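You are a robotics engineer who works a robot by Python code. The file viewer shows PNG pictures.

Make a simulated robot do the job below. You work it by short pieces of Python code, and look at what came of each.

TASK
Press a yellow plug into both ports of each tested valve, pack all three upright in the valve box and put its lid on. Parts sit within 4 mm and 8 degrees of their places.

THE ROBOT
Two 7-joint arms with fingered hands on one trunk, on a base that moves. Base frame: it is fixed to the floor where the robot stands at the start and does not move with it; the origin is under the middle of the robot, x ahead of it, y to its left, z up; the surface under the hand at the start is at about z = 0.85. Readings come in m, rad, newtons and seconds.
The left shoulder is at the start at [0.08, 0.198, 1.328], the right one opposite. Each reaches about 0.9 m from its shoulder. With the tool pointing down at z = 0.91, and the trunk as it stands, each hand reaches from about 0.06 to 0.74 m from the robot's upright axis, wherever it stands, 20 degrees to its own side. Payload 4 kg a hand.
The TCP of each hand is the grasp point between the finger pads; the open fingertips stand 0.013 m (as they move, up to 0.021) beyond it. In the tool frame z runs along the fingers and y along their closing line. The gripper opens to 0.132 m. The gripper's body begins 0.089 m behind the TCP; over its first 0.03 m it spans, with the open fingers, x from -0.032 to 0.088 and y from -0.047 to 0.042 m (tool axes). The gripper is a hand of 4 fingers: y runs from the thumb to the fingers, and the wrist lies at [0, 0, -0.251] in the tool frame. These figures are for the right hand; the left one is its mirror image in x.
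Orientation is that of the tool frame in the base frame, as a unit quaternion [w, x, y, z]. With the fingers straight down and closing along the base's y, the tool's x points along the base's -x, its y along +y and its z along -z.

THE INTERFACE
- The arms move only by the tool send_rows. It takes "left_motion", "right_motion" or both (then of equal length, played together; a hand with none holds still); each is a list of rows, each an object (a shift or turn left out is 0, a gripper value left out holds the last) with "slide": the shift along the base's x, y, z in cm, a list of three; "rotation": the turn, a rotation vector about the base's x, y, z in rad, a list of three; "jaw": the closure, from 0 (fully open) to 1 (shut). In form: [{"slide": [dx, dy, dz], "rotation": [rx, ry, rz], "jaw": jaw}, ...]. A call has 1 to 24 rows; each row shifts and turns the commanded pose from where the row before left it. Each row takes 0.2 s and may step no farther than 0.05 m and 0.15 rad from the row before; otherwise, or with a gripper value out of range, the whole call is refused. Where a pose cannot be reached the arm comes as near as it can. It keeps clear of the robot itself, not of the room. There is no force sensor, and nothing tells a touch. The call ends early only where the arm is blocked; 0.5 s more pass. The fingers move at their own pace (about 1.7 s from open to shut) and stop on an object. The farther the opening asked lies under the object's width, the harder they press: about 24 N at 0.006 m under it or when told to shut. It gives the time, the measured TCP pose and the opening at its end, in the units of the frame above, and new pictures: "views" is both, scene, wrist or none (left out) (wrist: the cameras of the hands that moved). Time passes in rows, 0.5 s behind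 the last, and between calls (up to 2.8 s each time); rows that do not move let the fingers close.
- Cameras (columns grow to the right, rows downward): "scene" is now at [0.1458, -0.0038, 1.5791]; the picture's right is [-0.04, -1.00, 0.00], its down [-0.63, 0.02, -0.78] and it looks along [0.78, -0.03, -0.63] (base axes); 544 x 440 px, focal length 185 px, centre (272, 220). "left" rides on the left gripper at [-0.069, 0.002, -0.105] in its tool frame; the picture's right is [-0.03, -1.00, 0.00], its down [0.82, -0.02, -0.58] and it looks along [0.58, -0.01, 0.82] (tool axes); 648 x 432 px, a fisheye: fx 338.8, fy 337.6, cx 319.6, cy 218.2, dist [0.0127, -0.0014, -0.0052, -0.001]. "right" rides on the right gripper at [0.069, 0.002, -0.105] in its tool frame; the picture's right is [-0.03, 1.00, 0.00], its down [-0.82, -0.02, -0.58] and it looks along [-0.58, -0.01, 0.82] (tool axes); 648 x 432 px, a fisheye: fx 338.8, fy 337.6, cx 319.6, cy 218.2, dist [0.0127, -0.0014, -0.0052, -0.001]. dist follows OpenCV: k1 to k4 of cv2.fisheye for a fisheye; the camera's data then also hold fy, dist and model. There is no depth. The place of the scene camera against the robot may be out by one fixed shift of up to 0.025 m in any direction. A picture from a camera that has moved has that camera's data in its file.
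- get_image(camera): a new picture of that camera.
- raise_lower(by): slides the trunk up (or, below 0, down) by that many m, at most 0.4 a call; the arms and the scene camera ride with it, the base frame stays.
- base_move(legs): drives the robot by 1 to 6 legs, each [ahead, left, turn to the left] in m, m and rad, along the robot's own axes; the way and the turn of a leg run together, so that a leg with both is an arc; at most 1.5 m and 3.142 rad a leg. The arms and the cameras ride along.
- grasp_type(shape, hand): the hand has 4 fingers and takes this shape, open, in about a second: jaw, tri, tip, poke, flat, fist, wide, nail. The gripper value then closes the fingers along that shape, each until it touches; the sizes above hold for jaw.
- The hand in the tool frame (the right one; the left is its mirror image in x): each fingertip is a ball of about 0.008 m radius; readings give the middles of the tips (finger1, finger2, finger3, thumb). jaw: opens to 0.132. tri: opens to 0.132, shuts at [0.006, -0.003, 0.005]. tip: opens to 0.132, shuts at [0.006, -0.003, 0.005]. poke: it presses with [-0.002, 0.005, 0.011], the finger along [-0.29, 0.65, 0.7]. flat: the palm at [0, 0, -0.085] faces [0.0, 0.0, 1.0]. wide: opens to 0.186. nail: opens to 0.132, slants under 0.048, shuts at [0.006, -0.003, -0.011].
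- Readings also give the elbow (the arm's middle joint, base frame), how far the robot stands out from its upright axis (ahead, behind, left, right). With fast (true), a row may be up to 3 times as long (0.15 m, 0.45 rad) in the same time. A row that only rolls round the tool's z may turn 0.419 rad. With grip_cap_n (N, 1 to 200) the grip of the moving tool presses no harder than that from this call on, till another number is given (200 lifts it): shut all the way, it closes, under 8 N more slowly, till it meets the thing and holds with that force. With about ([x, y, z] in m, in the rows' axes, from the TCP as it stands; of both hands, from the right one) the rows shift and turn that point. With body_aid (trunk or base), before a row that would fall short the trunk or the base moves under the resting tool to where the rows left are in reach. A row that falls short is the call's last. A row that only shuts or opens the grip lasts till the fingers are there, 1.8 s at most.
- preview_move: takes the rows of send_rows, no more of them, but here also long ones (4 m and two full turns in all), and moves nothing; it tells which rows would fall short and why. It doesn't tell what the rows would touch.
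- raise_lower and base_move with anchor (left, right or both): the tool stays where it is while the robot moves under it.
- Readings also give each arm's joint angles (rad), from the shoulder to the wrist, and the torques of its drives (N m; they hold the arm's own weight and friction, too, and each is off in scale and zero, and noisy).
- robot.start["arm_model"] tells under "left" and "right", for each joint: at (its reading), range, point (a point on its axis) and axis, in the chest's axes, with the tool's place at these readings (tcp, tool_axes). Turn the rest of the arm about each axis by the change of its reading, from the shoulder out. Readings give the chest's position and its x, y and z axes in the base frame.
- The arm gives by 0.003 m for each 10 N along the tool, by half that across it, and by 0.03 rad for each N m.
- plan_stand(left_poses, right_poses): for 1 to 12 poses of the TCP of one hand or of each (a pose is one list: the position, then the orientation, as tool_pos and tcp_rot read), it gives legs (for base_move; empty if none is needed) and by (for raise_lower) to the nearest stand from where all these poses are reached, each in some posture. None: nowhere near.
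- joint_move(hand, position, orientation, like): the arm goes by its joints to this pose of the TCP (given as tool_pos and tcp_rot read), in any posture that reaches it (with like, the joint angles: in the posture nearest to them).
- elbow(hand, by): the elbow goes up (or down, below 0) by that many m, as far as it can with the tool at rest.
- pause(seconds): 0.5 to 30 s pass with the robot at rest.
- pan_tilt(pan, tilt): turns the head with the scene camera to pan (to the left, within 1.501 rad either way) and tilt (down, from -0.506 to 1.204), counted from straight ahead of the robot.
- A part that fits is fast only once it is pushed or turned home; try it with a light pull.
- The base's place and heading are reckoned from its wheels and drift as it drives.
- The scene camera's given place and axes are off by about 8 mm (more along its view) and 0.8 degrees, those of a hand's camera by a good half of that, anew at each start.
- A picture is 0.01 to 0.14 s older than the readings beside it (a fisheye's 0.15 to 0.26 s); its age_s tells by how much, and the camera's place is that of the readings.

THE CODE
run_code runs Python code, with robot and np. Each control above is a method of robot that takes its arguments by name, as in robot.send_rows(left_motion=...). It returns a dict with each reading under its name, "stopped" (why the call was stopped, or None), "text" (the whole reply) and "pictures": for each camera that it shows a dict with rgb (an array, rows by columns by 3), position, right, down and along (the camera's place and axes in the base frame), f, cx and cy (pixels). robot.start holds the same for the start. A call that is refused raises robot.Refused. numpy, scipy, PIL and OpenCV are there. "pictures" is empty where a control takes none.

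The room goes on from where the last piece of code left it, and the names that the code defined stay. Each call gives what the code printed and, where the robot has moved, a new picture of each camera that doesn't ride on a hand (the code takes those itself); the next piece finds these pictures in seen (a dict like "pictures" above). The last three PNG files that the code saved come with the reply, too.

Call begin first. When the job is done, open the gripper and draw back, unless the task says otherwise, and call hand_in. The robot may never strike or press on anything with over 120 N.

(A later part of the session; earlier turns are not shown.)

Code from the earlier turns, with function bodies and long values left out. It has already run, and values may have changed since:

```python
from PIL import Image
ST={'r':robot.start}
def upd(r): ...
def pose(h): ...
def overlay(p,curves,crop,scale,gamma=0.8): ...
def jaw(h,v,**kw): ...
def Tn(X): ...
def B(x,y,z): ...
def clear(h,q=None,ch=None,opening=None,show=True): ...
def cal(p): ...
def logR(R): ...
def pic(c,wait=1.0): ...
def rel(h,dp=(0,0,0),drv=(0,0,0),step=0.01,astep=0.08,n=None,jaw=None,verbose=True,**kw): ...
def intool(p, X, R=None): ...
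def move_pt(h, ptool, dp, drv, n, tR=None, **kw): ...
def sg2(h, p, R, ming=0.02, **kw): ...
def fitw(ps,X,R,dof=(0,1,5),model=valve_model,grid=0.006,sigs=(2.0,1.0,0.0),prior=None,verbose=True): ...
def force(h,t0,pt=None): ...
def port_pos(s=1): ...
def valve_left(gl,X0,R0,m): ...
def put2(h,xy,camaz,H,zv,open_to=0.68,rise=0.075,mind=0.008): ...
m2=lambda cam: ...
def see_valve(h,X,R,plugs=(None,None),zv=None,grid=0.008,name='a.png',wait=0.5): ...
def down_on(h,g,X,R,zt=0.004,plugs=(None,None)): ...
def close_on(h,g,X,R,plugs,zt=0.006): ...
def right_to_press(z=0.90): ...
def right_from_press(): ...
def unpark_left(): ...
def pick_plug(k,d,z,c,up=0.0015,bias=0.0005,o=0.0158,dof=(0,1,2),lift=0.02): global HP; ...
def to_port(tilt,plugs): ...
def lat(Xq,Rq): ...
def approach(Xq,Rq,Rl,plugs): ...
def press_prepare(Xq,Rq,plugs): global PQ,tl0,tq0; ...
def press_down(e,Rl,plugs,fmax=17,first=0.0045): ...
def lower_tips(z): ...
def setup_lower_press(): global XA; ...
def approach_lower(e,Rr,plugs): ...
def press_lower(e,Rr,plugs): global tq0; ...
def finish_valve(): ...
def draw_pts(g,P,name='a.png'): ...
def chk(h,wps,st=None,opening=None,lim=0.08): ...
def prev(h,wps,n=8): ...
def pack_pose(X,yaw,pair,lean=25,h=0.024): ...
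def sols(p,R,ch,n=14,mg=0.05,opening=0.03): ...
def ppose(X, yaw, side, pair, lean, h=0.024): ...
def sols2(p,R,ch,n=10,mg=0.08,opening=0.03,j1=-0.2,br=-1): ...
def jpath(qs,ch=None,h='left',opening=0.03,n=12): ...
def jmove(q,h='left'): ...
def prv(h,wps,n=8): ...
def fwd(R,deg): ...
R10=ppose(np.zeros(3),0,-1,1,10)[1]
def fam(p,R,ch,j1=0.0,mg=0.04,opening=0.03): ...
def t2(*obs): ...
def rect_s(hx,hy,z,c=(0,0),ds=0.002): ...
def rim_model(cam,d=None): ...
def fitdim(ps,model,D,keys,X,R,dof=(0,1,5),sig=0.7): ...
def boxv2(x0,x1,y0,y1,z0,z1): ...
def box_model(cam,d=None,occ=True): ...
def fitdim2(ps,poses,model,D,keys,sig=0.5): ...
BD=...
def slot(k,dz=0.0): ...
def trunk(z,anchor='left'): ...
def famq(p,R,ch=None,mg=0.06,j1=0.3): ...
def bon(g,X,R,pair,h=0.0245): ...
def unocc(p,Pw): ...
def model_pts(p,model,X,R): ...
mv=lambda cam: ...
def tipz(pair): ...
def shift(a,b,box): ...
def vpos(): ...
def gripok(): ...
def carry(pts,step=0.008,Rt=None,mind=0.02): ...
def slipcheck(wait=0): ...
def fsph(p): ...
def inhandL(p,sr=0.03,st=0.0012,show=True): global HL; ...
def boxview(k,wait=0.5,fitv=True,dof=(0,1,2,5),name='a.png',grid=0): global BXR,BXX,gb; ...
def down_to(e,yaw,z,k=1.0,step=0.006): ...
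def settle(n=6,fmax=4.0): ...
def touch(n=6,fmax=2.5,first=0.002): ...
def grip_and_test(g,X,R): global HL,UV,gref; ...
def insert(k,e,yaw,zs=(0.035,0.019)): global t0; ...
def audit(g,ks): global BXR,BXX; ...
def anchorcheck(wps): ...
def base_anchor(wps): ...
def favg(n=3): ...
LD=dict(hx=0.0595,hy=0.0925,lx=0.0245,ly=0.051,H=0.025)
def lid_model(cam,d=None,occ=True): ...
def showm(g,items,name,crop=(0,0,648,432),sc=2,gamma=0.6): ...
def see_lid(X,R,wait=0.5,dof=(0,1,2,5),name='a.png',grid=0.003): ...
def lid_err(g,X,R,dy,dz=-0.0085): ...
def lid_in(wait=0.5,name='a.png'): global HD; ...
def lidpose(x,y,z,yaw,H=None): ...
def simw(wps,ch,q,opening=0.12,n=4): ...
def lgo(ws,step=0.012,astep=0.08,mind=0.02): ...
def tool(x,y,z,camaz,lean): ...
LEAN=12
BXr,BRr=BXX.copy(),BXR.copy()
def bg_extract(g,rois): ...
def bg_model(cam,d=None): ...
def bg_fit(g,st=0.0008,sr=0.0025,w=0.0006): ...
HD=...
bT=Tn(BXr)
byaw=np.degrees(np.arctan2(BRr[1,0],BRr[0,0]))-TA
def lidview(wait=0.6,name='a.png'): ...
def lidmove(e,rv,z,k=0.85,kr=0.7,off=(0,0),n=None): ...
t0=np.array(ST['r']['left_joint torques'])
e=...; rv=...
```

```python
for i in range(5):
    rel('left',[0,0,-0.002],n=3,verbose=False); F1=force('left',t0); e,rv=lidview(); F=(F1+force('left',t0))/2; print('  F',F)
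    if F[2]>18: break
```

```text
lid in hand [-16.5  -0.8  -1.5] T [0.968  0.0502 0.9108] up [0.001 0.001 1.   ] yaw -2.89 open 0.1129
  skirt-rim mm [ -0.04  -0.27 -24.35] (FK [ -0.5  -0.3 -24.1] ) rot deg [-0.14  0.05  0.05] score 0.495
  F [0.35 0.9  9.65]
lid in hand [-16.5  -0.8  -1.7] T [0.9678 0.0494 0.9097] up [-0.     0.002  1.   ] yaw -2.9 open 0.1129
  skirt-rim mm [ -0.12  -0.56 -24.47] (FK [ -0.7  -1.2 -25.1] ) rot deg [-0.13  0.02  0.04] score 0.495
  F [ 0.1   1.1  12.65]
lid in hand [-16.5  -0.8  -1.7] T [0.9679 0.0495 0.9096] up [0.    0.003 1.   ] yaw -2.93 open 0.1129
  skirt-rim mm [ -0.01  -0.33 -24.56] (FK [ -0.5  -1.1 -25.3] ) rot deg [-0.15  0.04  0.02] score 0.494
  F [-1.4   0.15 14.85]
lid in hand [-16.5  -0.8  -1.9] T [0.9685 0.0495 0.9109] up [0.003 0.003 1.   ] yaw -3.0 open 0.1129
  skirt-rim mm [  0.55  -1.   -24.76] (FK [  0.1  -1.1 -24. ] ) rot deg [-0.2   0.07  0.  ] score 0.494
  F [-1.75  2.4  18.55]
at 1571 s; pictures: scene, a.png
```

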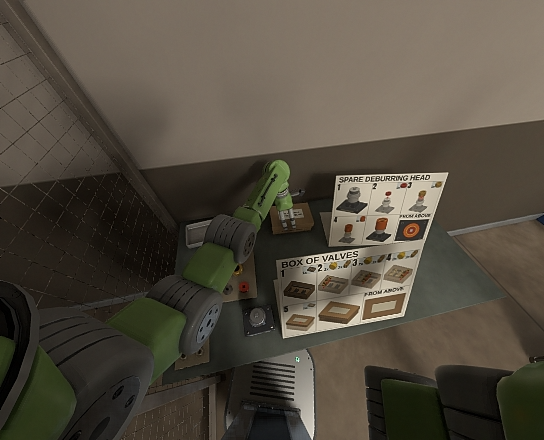

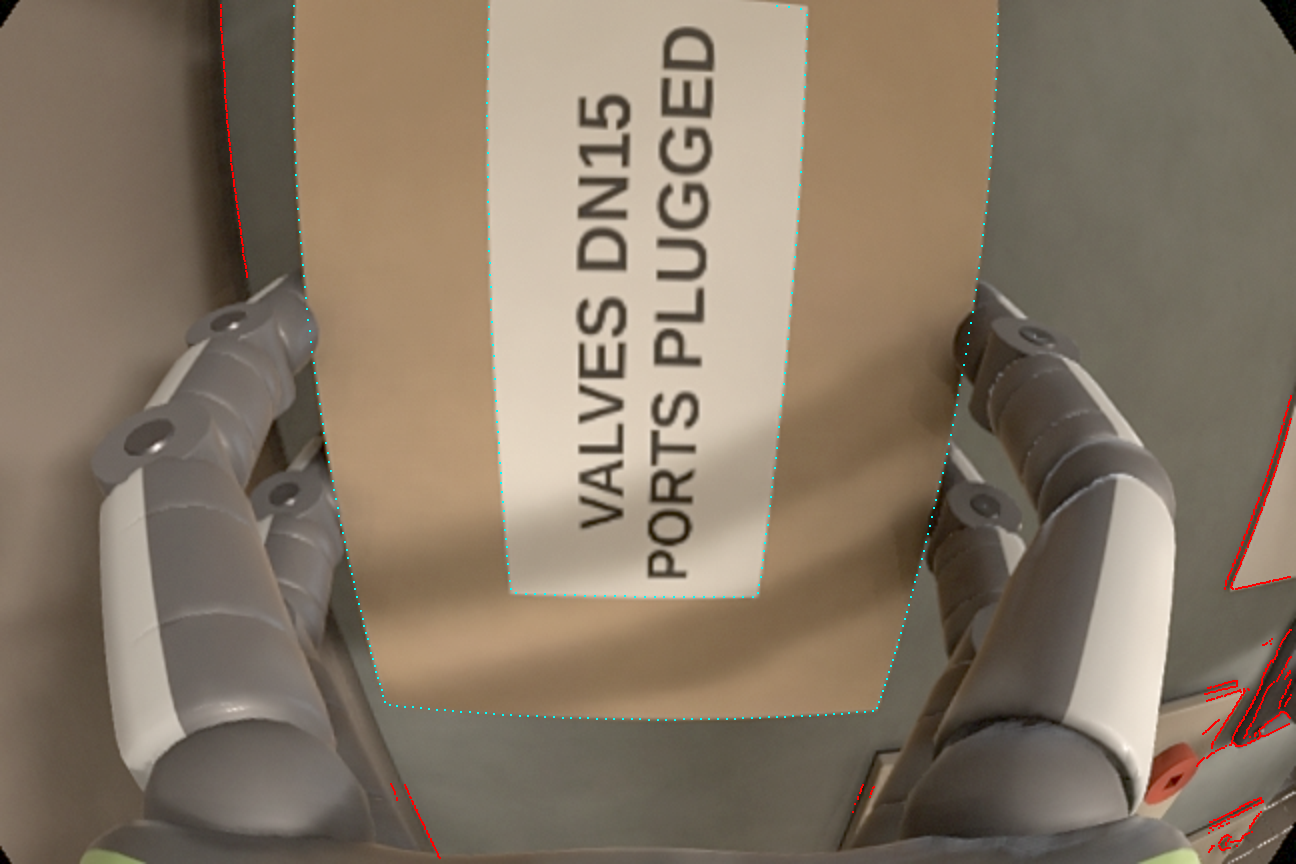

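```python
for i in range(6):
    rel('left',[0,0,0.0025],n=2,verbose=False); F=force('left',t0); print(F)
    if F[2]<5: break
jaw('left',0.0); rel('left',[0,0,0.02],step=0.004); rel('left',[0,0,0.035],step=0.01)
LX,LR=BXr+[0,0,0.0593],BRr.copy()
g,LX,LR=see_lid(LX,LR,name='b.png')
r=sg2('left',*tool(0.955,0.0,0.985,-93,LEAN+8),step=0.02,mind=0.02)
g,LX,LR=see_lid(LX,LR,dof=range(6)); print(np.degrees(logR(BRr.T@LR)).round(2),(BRr.T@(LX-BXr)*1000).round(1))
```

```text
[ 0.1  2.4 14.6]
[ 0.6  1.5 11. ]
[-0.1 -0.9 10. ]
[1.9 0.  4.4]
left jaw 0.0 open 0.1307 [[-0.0179, 0.0734, 0.0054], [0.0172, 0.0737, 0.0049], [0.0175, -0.0741, 0.0052], [-0.0179, -0.074, 0.0045]]
left T [0.9686 0.067  0.9247] moved-cmd mm [0.4 0.4 1.7] open 0.1313 t 1575.7
left T [0.9674 0.067  0.9596] moved-cmd mm [-1.1  0.3 -0.1] open 0.1313 t 1576.9
score 0.591
lid T [0.9679 0.0491 0.913 ] yaw -2.89 in tool [-6.4  0.4 48.4]
left at [ 0.9206 -0.2755  0.9878] err mm [ 1.2707  0.5371 -1.8985] ang 0.49 open 0.1313 t 1578.6
left {'sheet1': (0.075, 'mid'), 'sheet2': (0.073, 'cam'), 'wall': (0.05, 'finger')}
score 0.606
lid T [0.9677 0.0502 0.9118] yaw -2.74 in tool [71.4  8.9 55.6]
[0.01 0.25 0.14] [-0.8 -0.3 60.7]
at 1579 s; pictures: scene, b.png, a.png
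```

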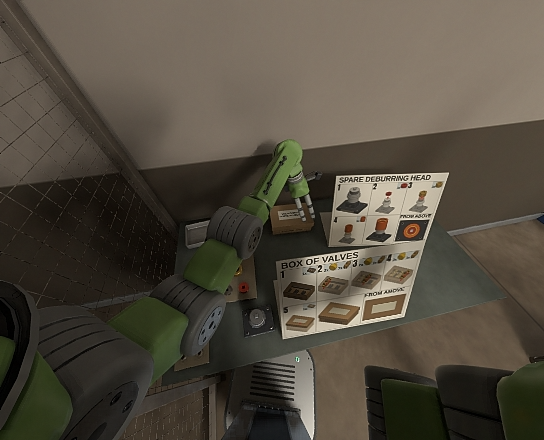

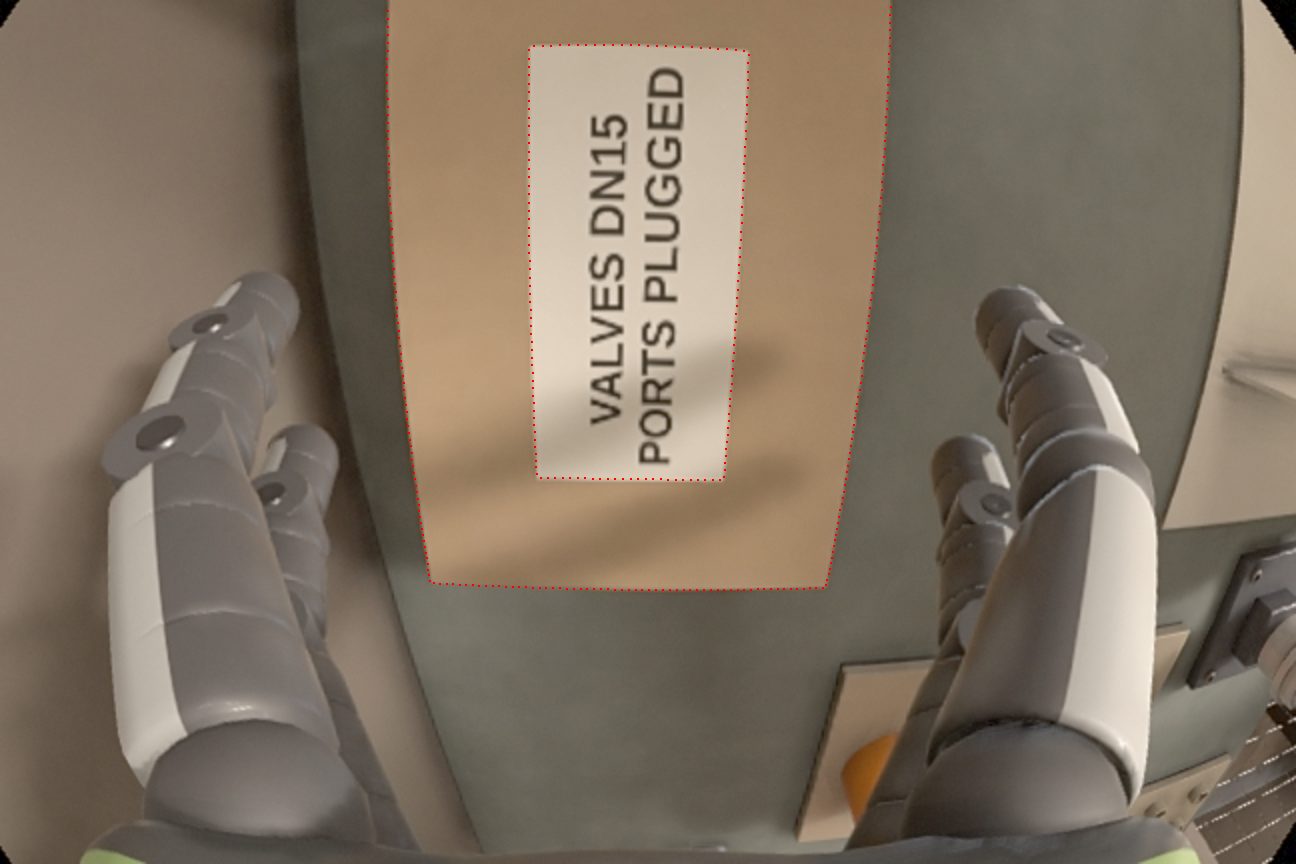

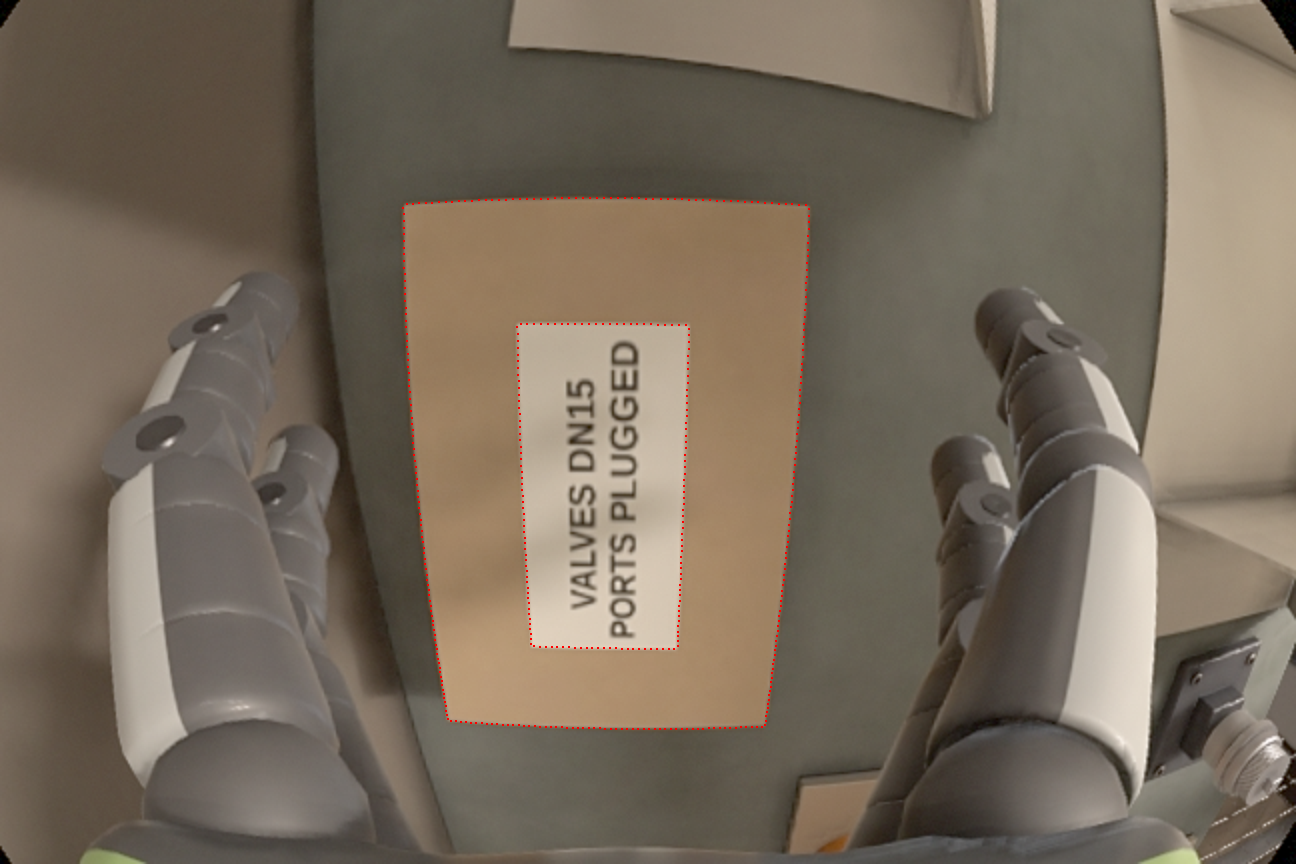

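```python
r=sg2('left',*lidpose(bT[0],bT[1],0.96,byaw),step=0.02,mind=0.02)
def lidcheck(name='a.png'):
    global LX,LR
    g=cal(pic('left',0.6)); LX,LR=fitw([g],LX,LR,dof=range(6),model=lid_model,grid=0.002,sigs=(1.0,0.4,0.0),verbose=False); Xb,Rb,sc=bg_fit(g)
    e=Rb.T@(LX+LR@[0,0,-LD['H']]-Xb)-[0,0,BD['H']]; print('skirt-rim mm',(e*1000).round(2),'rot',np.degrees(logR(Rb.T@LR)).round(2),'T',Tn(LX).round(4),'in tool',(intool(g,LX)*1000).round(1),round(sc,3)); showm(g,[(LX,LR,lid_model,'cyan'),(Xb,Rb,bg_model,'red')],name); return g
for z in (0.938,0.925,0.913):
    r=sg2('left',*lidpose(bT[0],bT[1],z,byaw),step=0.005,mind=0.02); g=lidcheck()
    if abs(intool(g,LX)[1])>0.003: break
```

```text
left at [ 0.9508 -0.2203  0.9552] err mm [-1.613  -1.5244  0.5071] ang 0.18 open 0.1313 t 1580.3
left {'wall': (0.037, 'finger')}
left at [ 0.9546 -0.2188  0.9316] err mm [ 2.187  -0.0244 -1.0929] ang 0.13 open 0.1313 t 1581.7
left {'sheet1': (0.079, 'mid'), 'wall': (0.036, 'finger')}
skirt-rim mm [ -0.27  -0.93 -23.22] rot [-0.12  0.04  0.07] T [0.9675 0.05   0.9117] in tool [-11.8  -2.1  23.5] 0.532
left at [ 0.9532 -0.2192  0.9216] err mm [ 0.787  -0.4244  1.9071] ang 0.33 open 0.1313 t 1583.1
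left {'sheet1': (0.076, 'mid'), 'wall': (0.037, 'finger')}
skirt-rim mm [ -0.15  -1.39 -23.16] rot [-0.1   0.06  0.05] T [0.9677 0.0495 0.9115] in tool [-14.   -1.4  12.6] 0.502
left at [ 0.9528 -0.2176  0.9067] err mm [ 0.387   1.1756 -0.9929] ang 0.25 open 0.1313 t 1584.7
left {'sheet1': (0.073, 'mid'), 'wall': (0.038, 'finger')}
skirt-rim mm [ -0.08  -0.28 -23.55] rot [-0.24  0.14  0.09] T [0.9689 0.0498 0.9114] in tool [-17.3  -0.1  -1.6] 0.511
at 1585 s; pictures: scene, a.png
```

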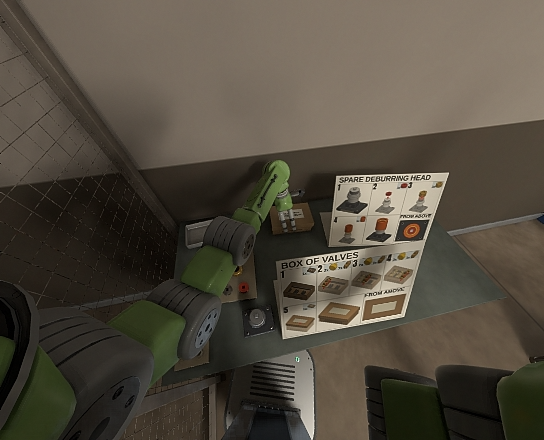

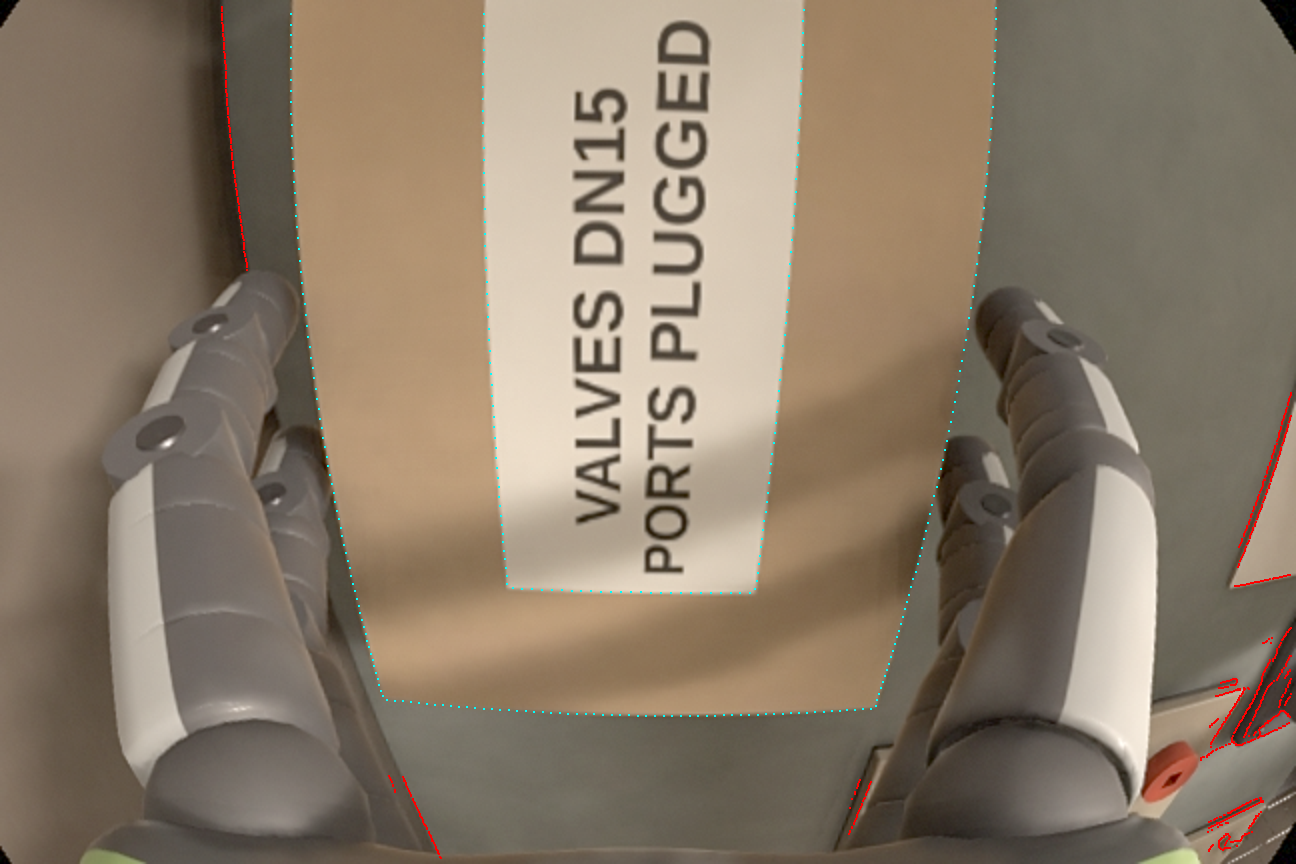

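```python
rel('left',[0,0,0.025],step=0.005); rel('left',[0,0,0.055],step=0.012)
r=sg2('left',*tool(0.85,0.14,0.99,-90,14),step=0.02,mind=0.025)
g=cal(pic('left',0.6)); Image.fromarray(overlay(g,[],(0,0,648,432),2,0.6)).save('a.png')
r=sg2('left',B(0.88,0.30,1.03),fwd(R10,10),step=0.02,mind=0.03)
r=upd(robot.raise_lower(by=0.07)); print(r['chest position'][2],Tn(pose('left')[0]),r['left_joint angles'])
g=cal(pic('left',0.6)); Image.fromarray(overlay(g,[],(0,0,648,432),2,0.6)).save('b.png')
```

```text
left T [0.9684 0.0682 0.9301] moved-cmd mm [-1.4  1.2 -1.7] open 0.1313 t 1586.7
left T [0.9694 0.0663 0.9873] moved-cmd mm [ 0.4 -2.1  2.2] open 0.1313 t 1588.2
left at [ 0.8596 -0.1105  0.9933] err mm [ 0.055   1.4322 -1.5515] ang 0.41 open 0.1313 t 1590.4
left {'fence': (0.064, 'upper')}
left at [0.9328 0.0313 1.0311] err mm [-1.7962  0.1179  1.1   ] ang 0.26 open 0.1313 t 1593.3
left {'fence': (0.071, 'upper')}
1.3976 [0.8783 0.2995 1.1009] [0.087, -0.503, 1.597, 1.065, 1.171, -2.55, 1.285]
at 1595 s; pictures: scene, a.png, b.png
```

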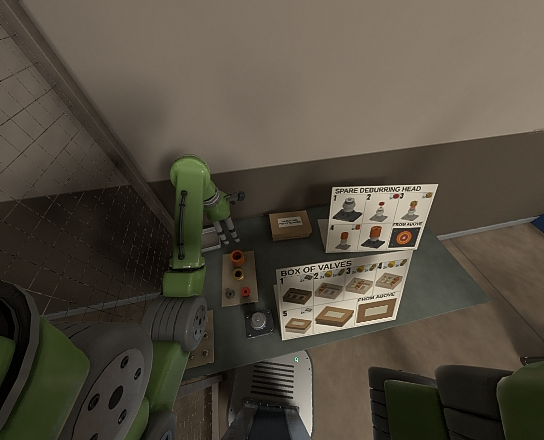

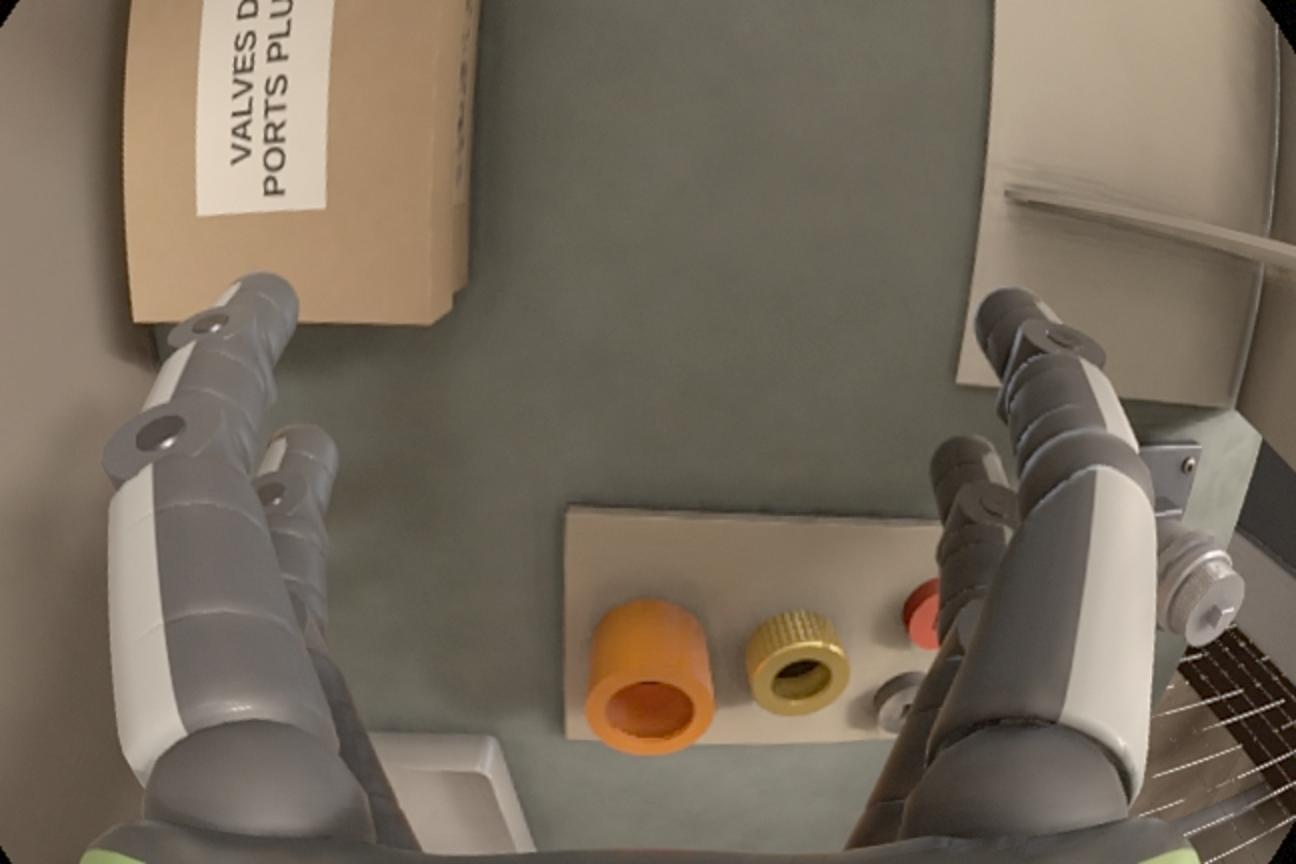

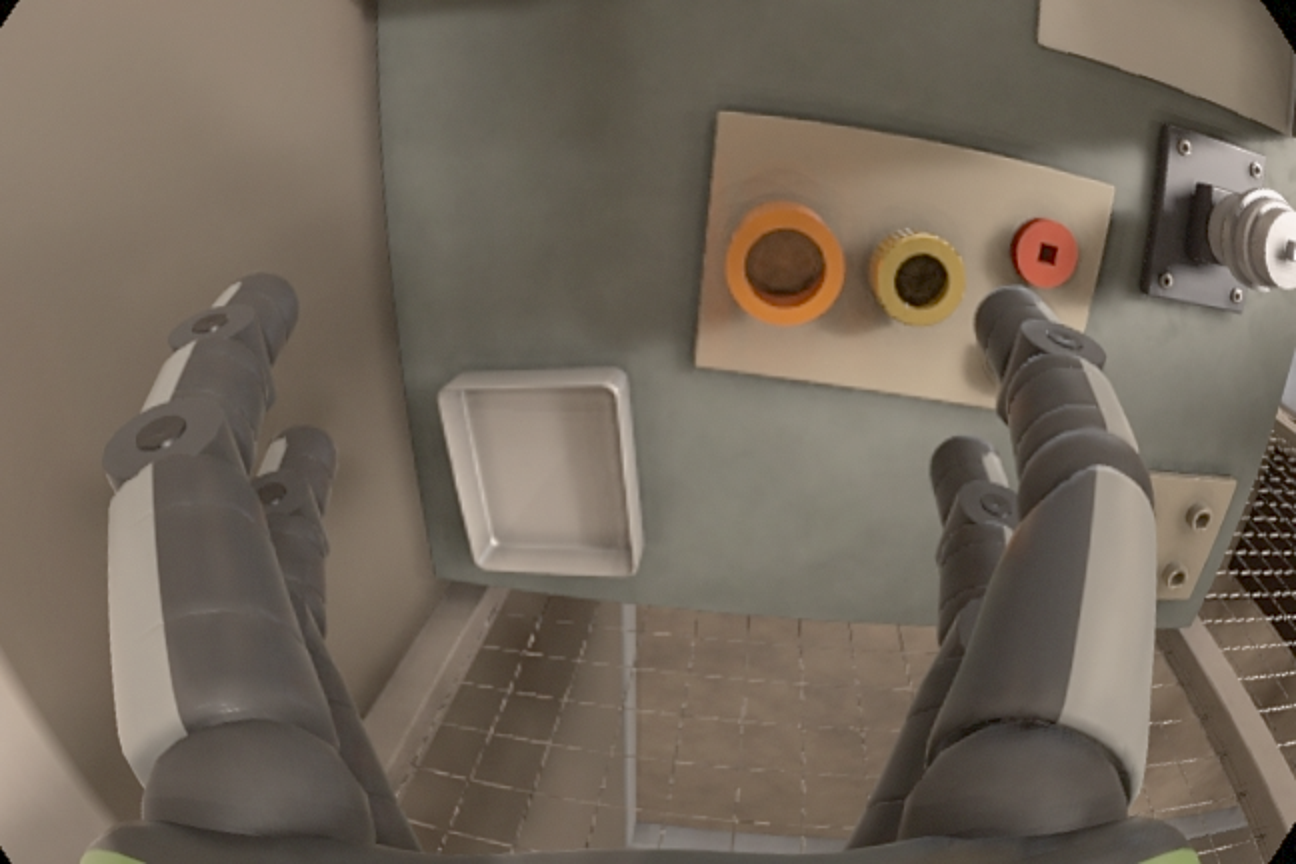

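```python
jaw('right',0.0)
w=(B(0.86,0.33,1.20),fwd(R10,40))
if prv('left',[w]): r=sg2('left',*w,step=0.02,mind=0.04)
upd(robot.pause(seconds=2)); clear('right')
s=pic('scene',0); Image.fromarray(overlay(s,[],(170,170,450,380),4,0.7)).save('a.png'); print(Tn(pose('left')[0]),Tn(pose('right')[0]))
```

```text
right jaw 0.0 open 0.1313 [[0.018, 0.0735, 0.0046], [-0.0175, 0.0742, 0.0051], [-0.0172, -0.0737, 0.0052], [0.0183, -0.0741, 0.0045]]
left at [0.9253 0.0658 1.1994] err mm [ 1.0741  0.0859 -0.6   ] ang 0.41 open 0.1313 t 1599.7
left {'fence': (0.077, 'upper')}
right {}
[0.8612 0.33   1.1994] [ 0.193  -0.4313  1.3326]
at 1602 s; pictures: scene, a.png
```

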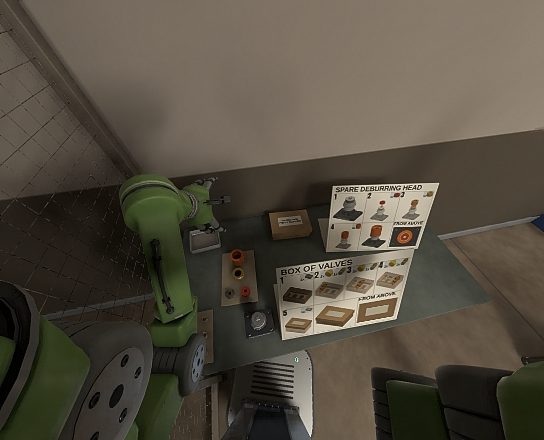

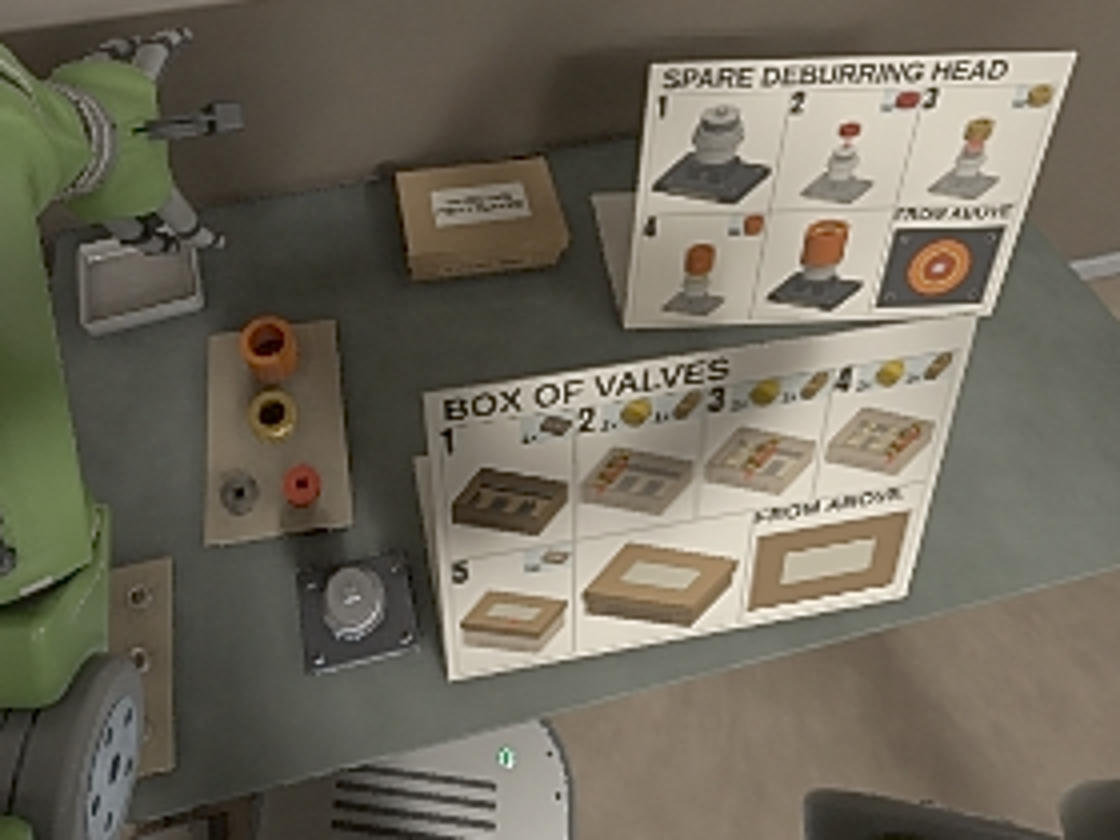

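Request:
hand_in()

```text
Handed in.
```

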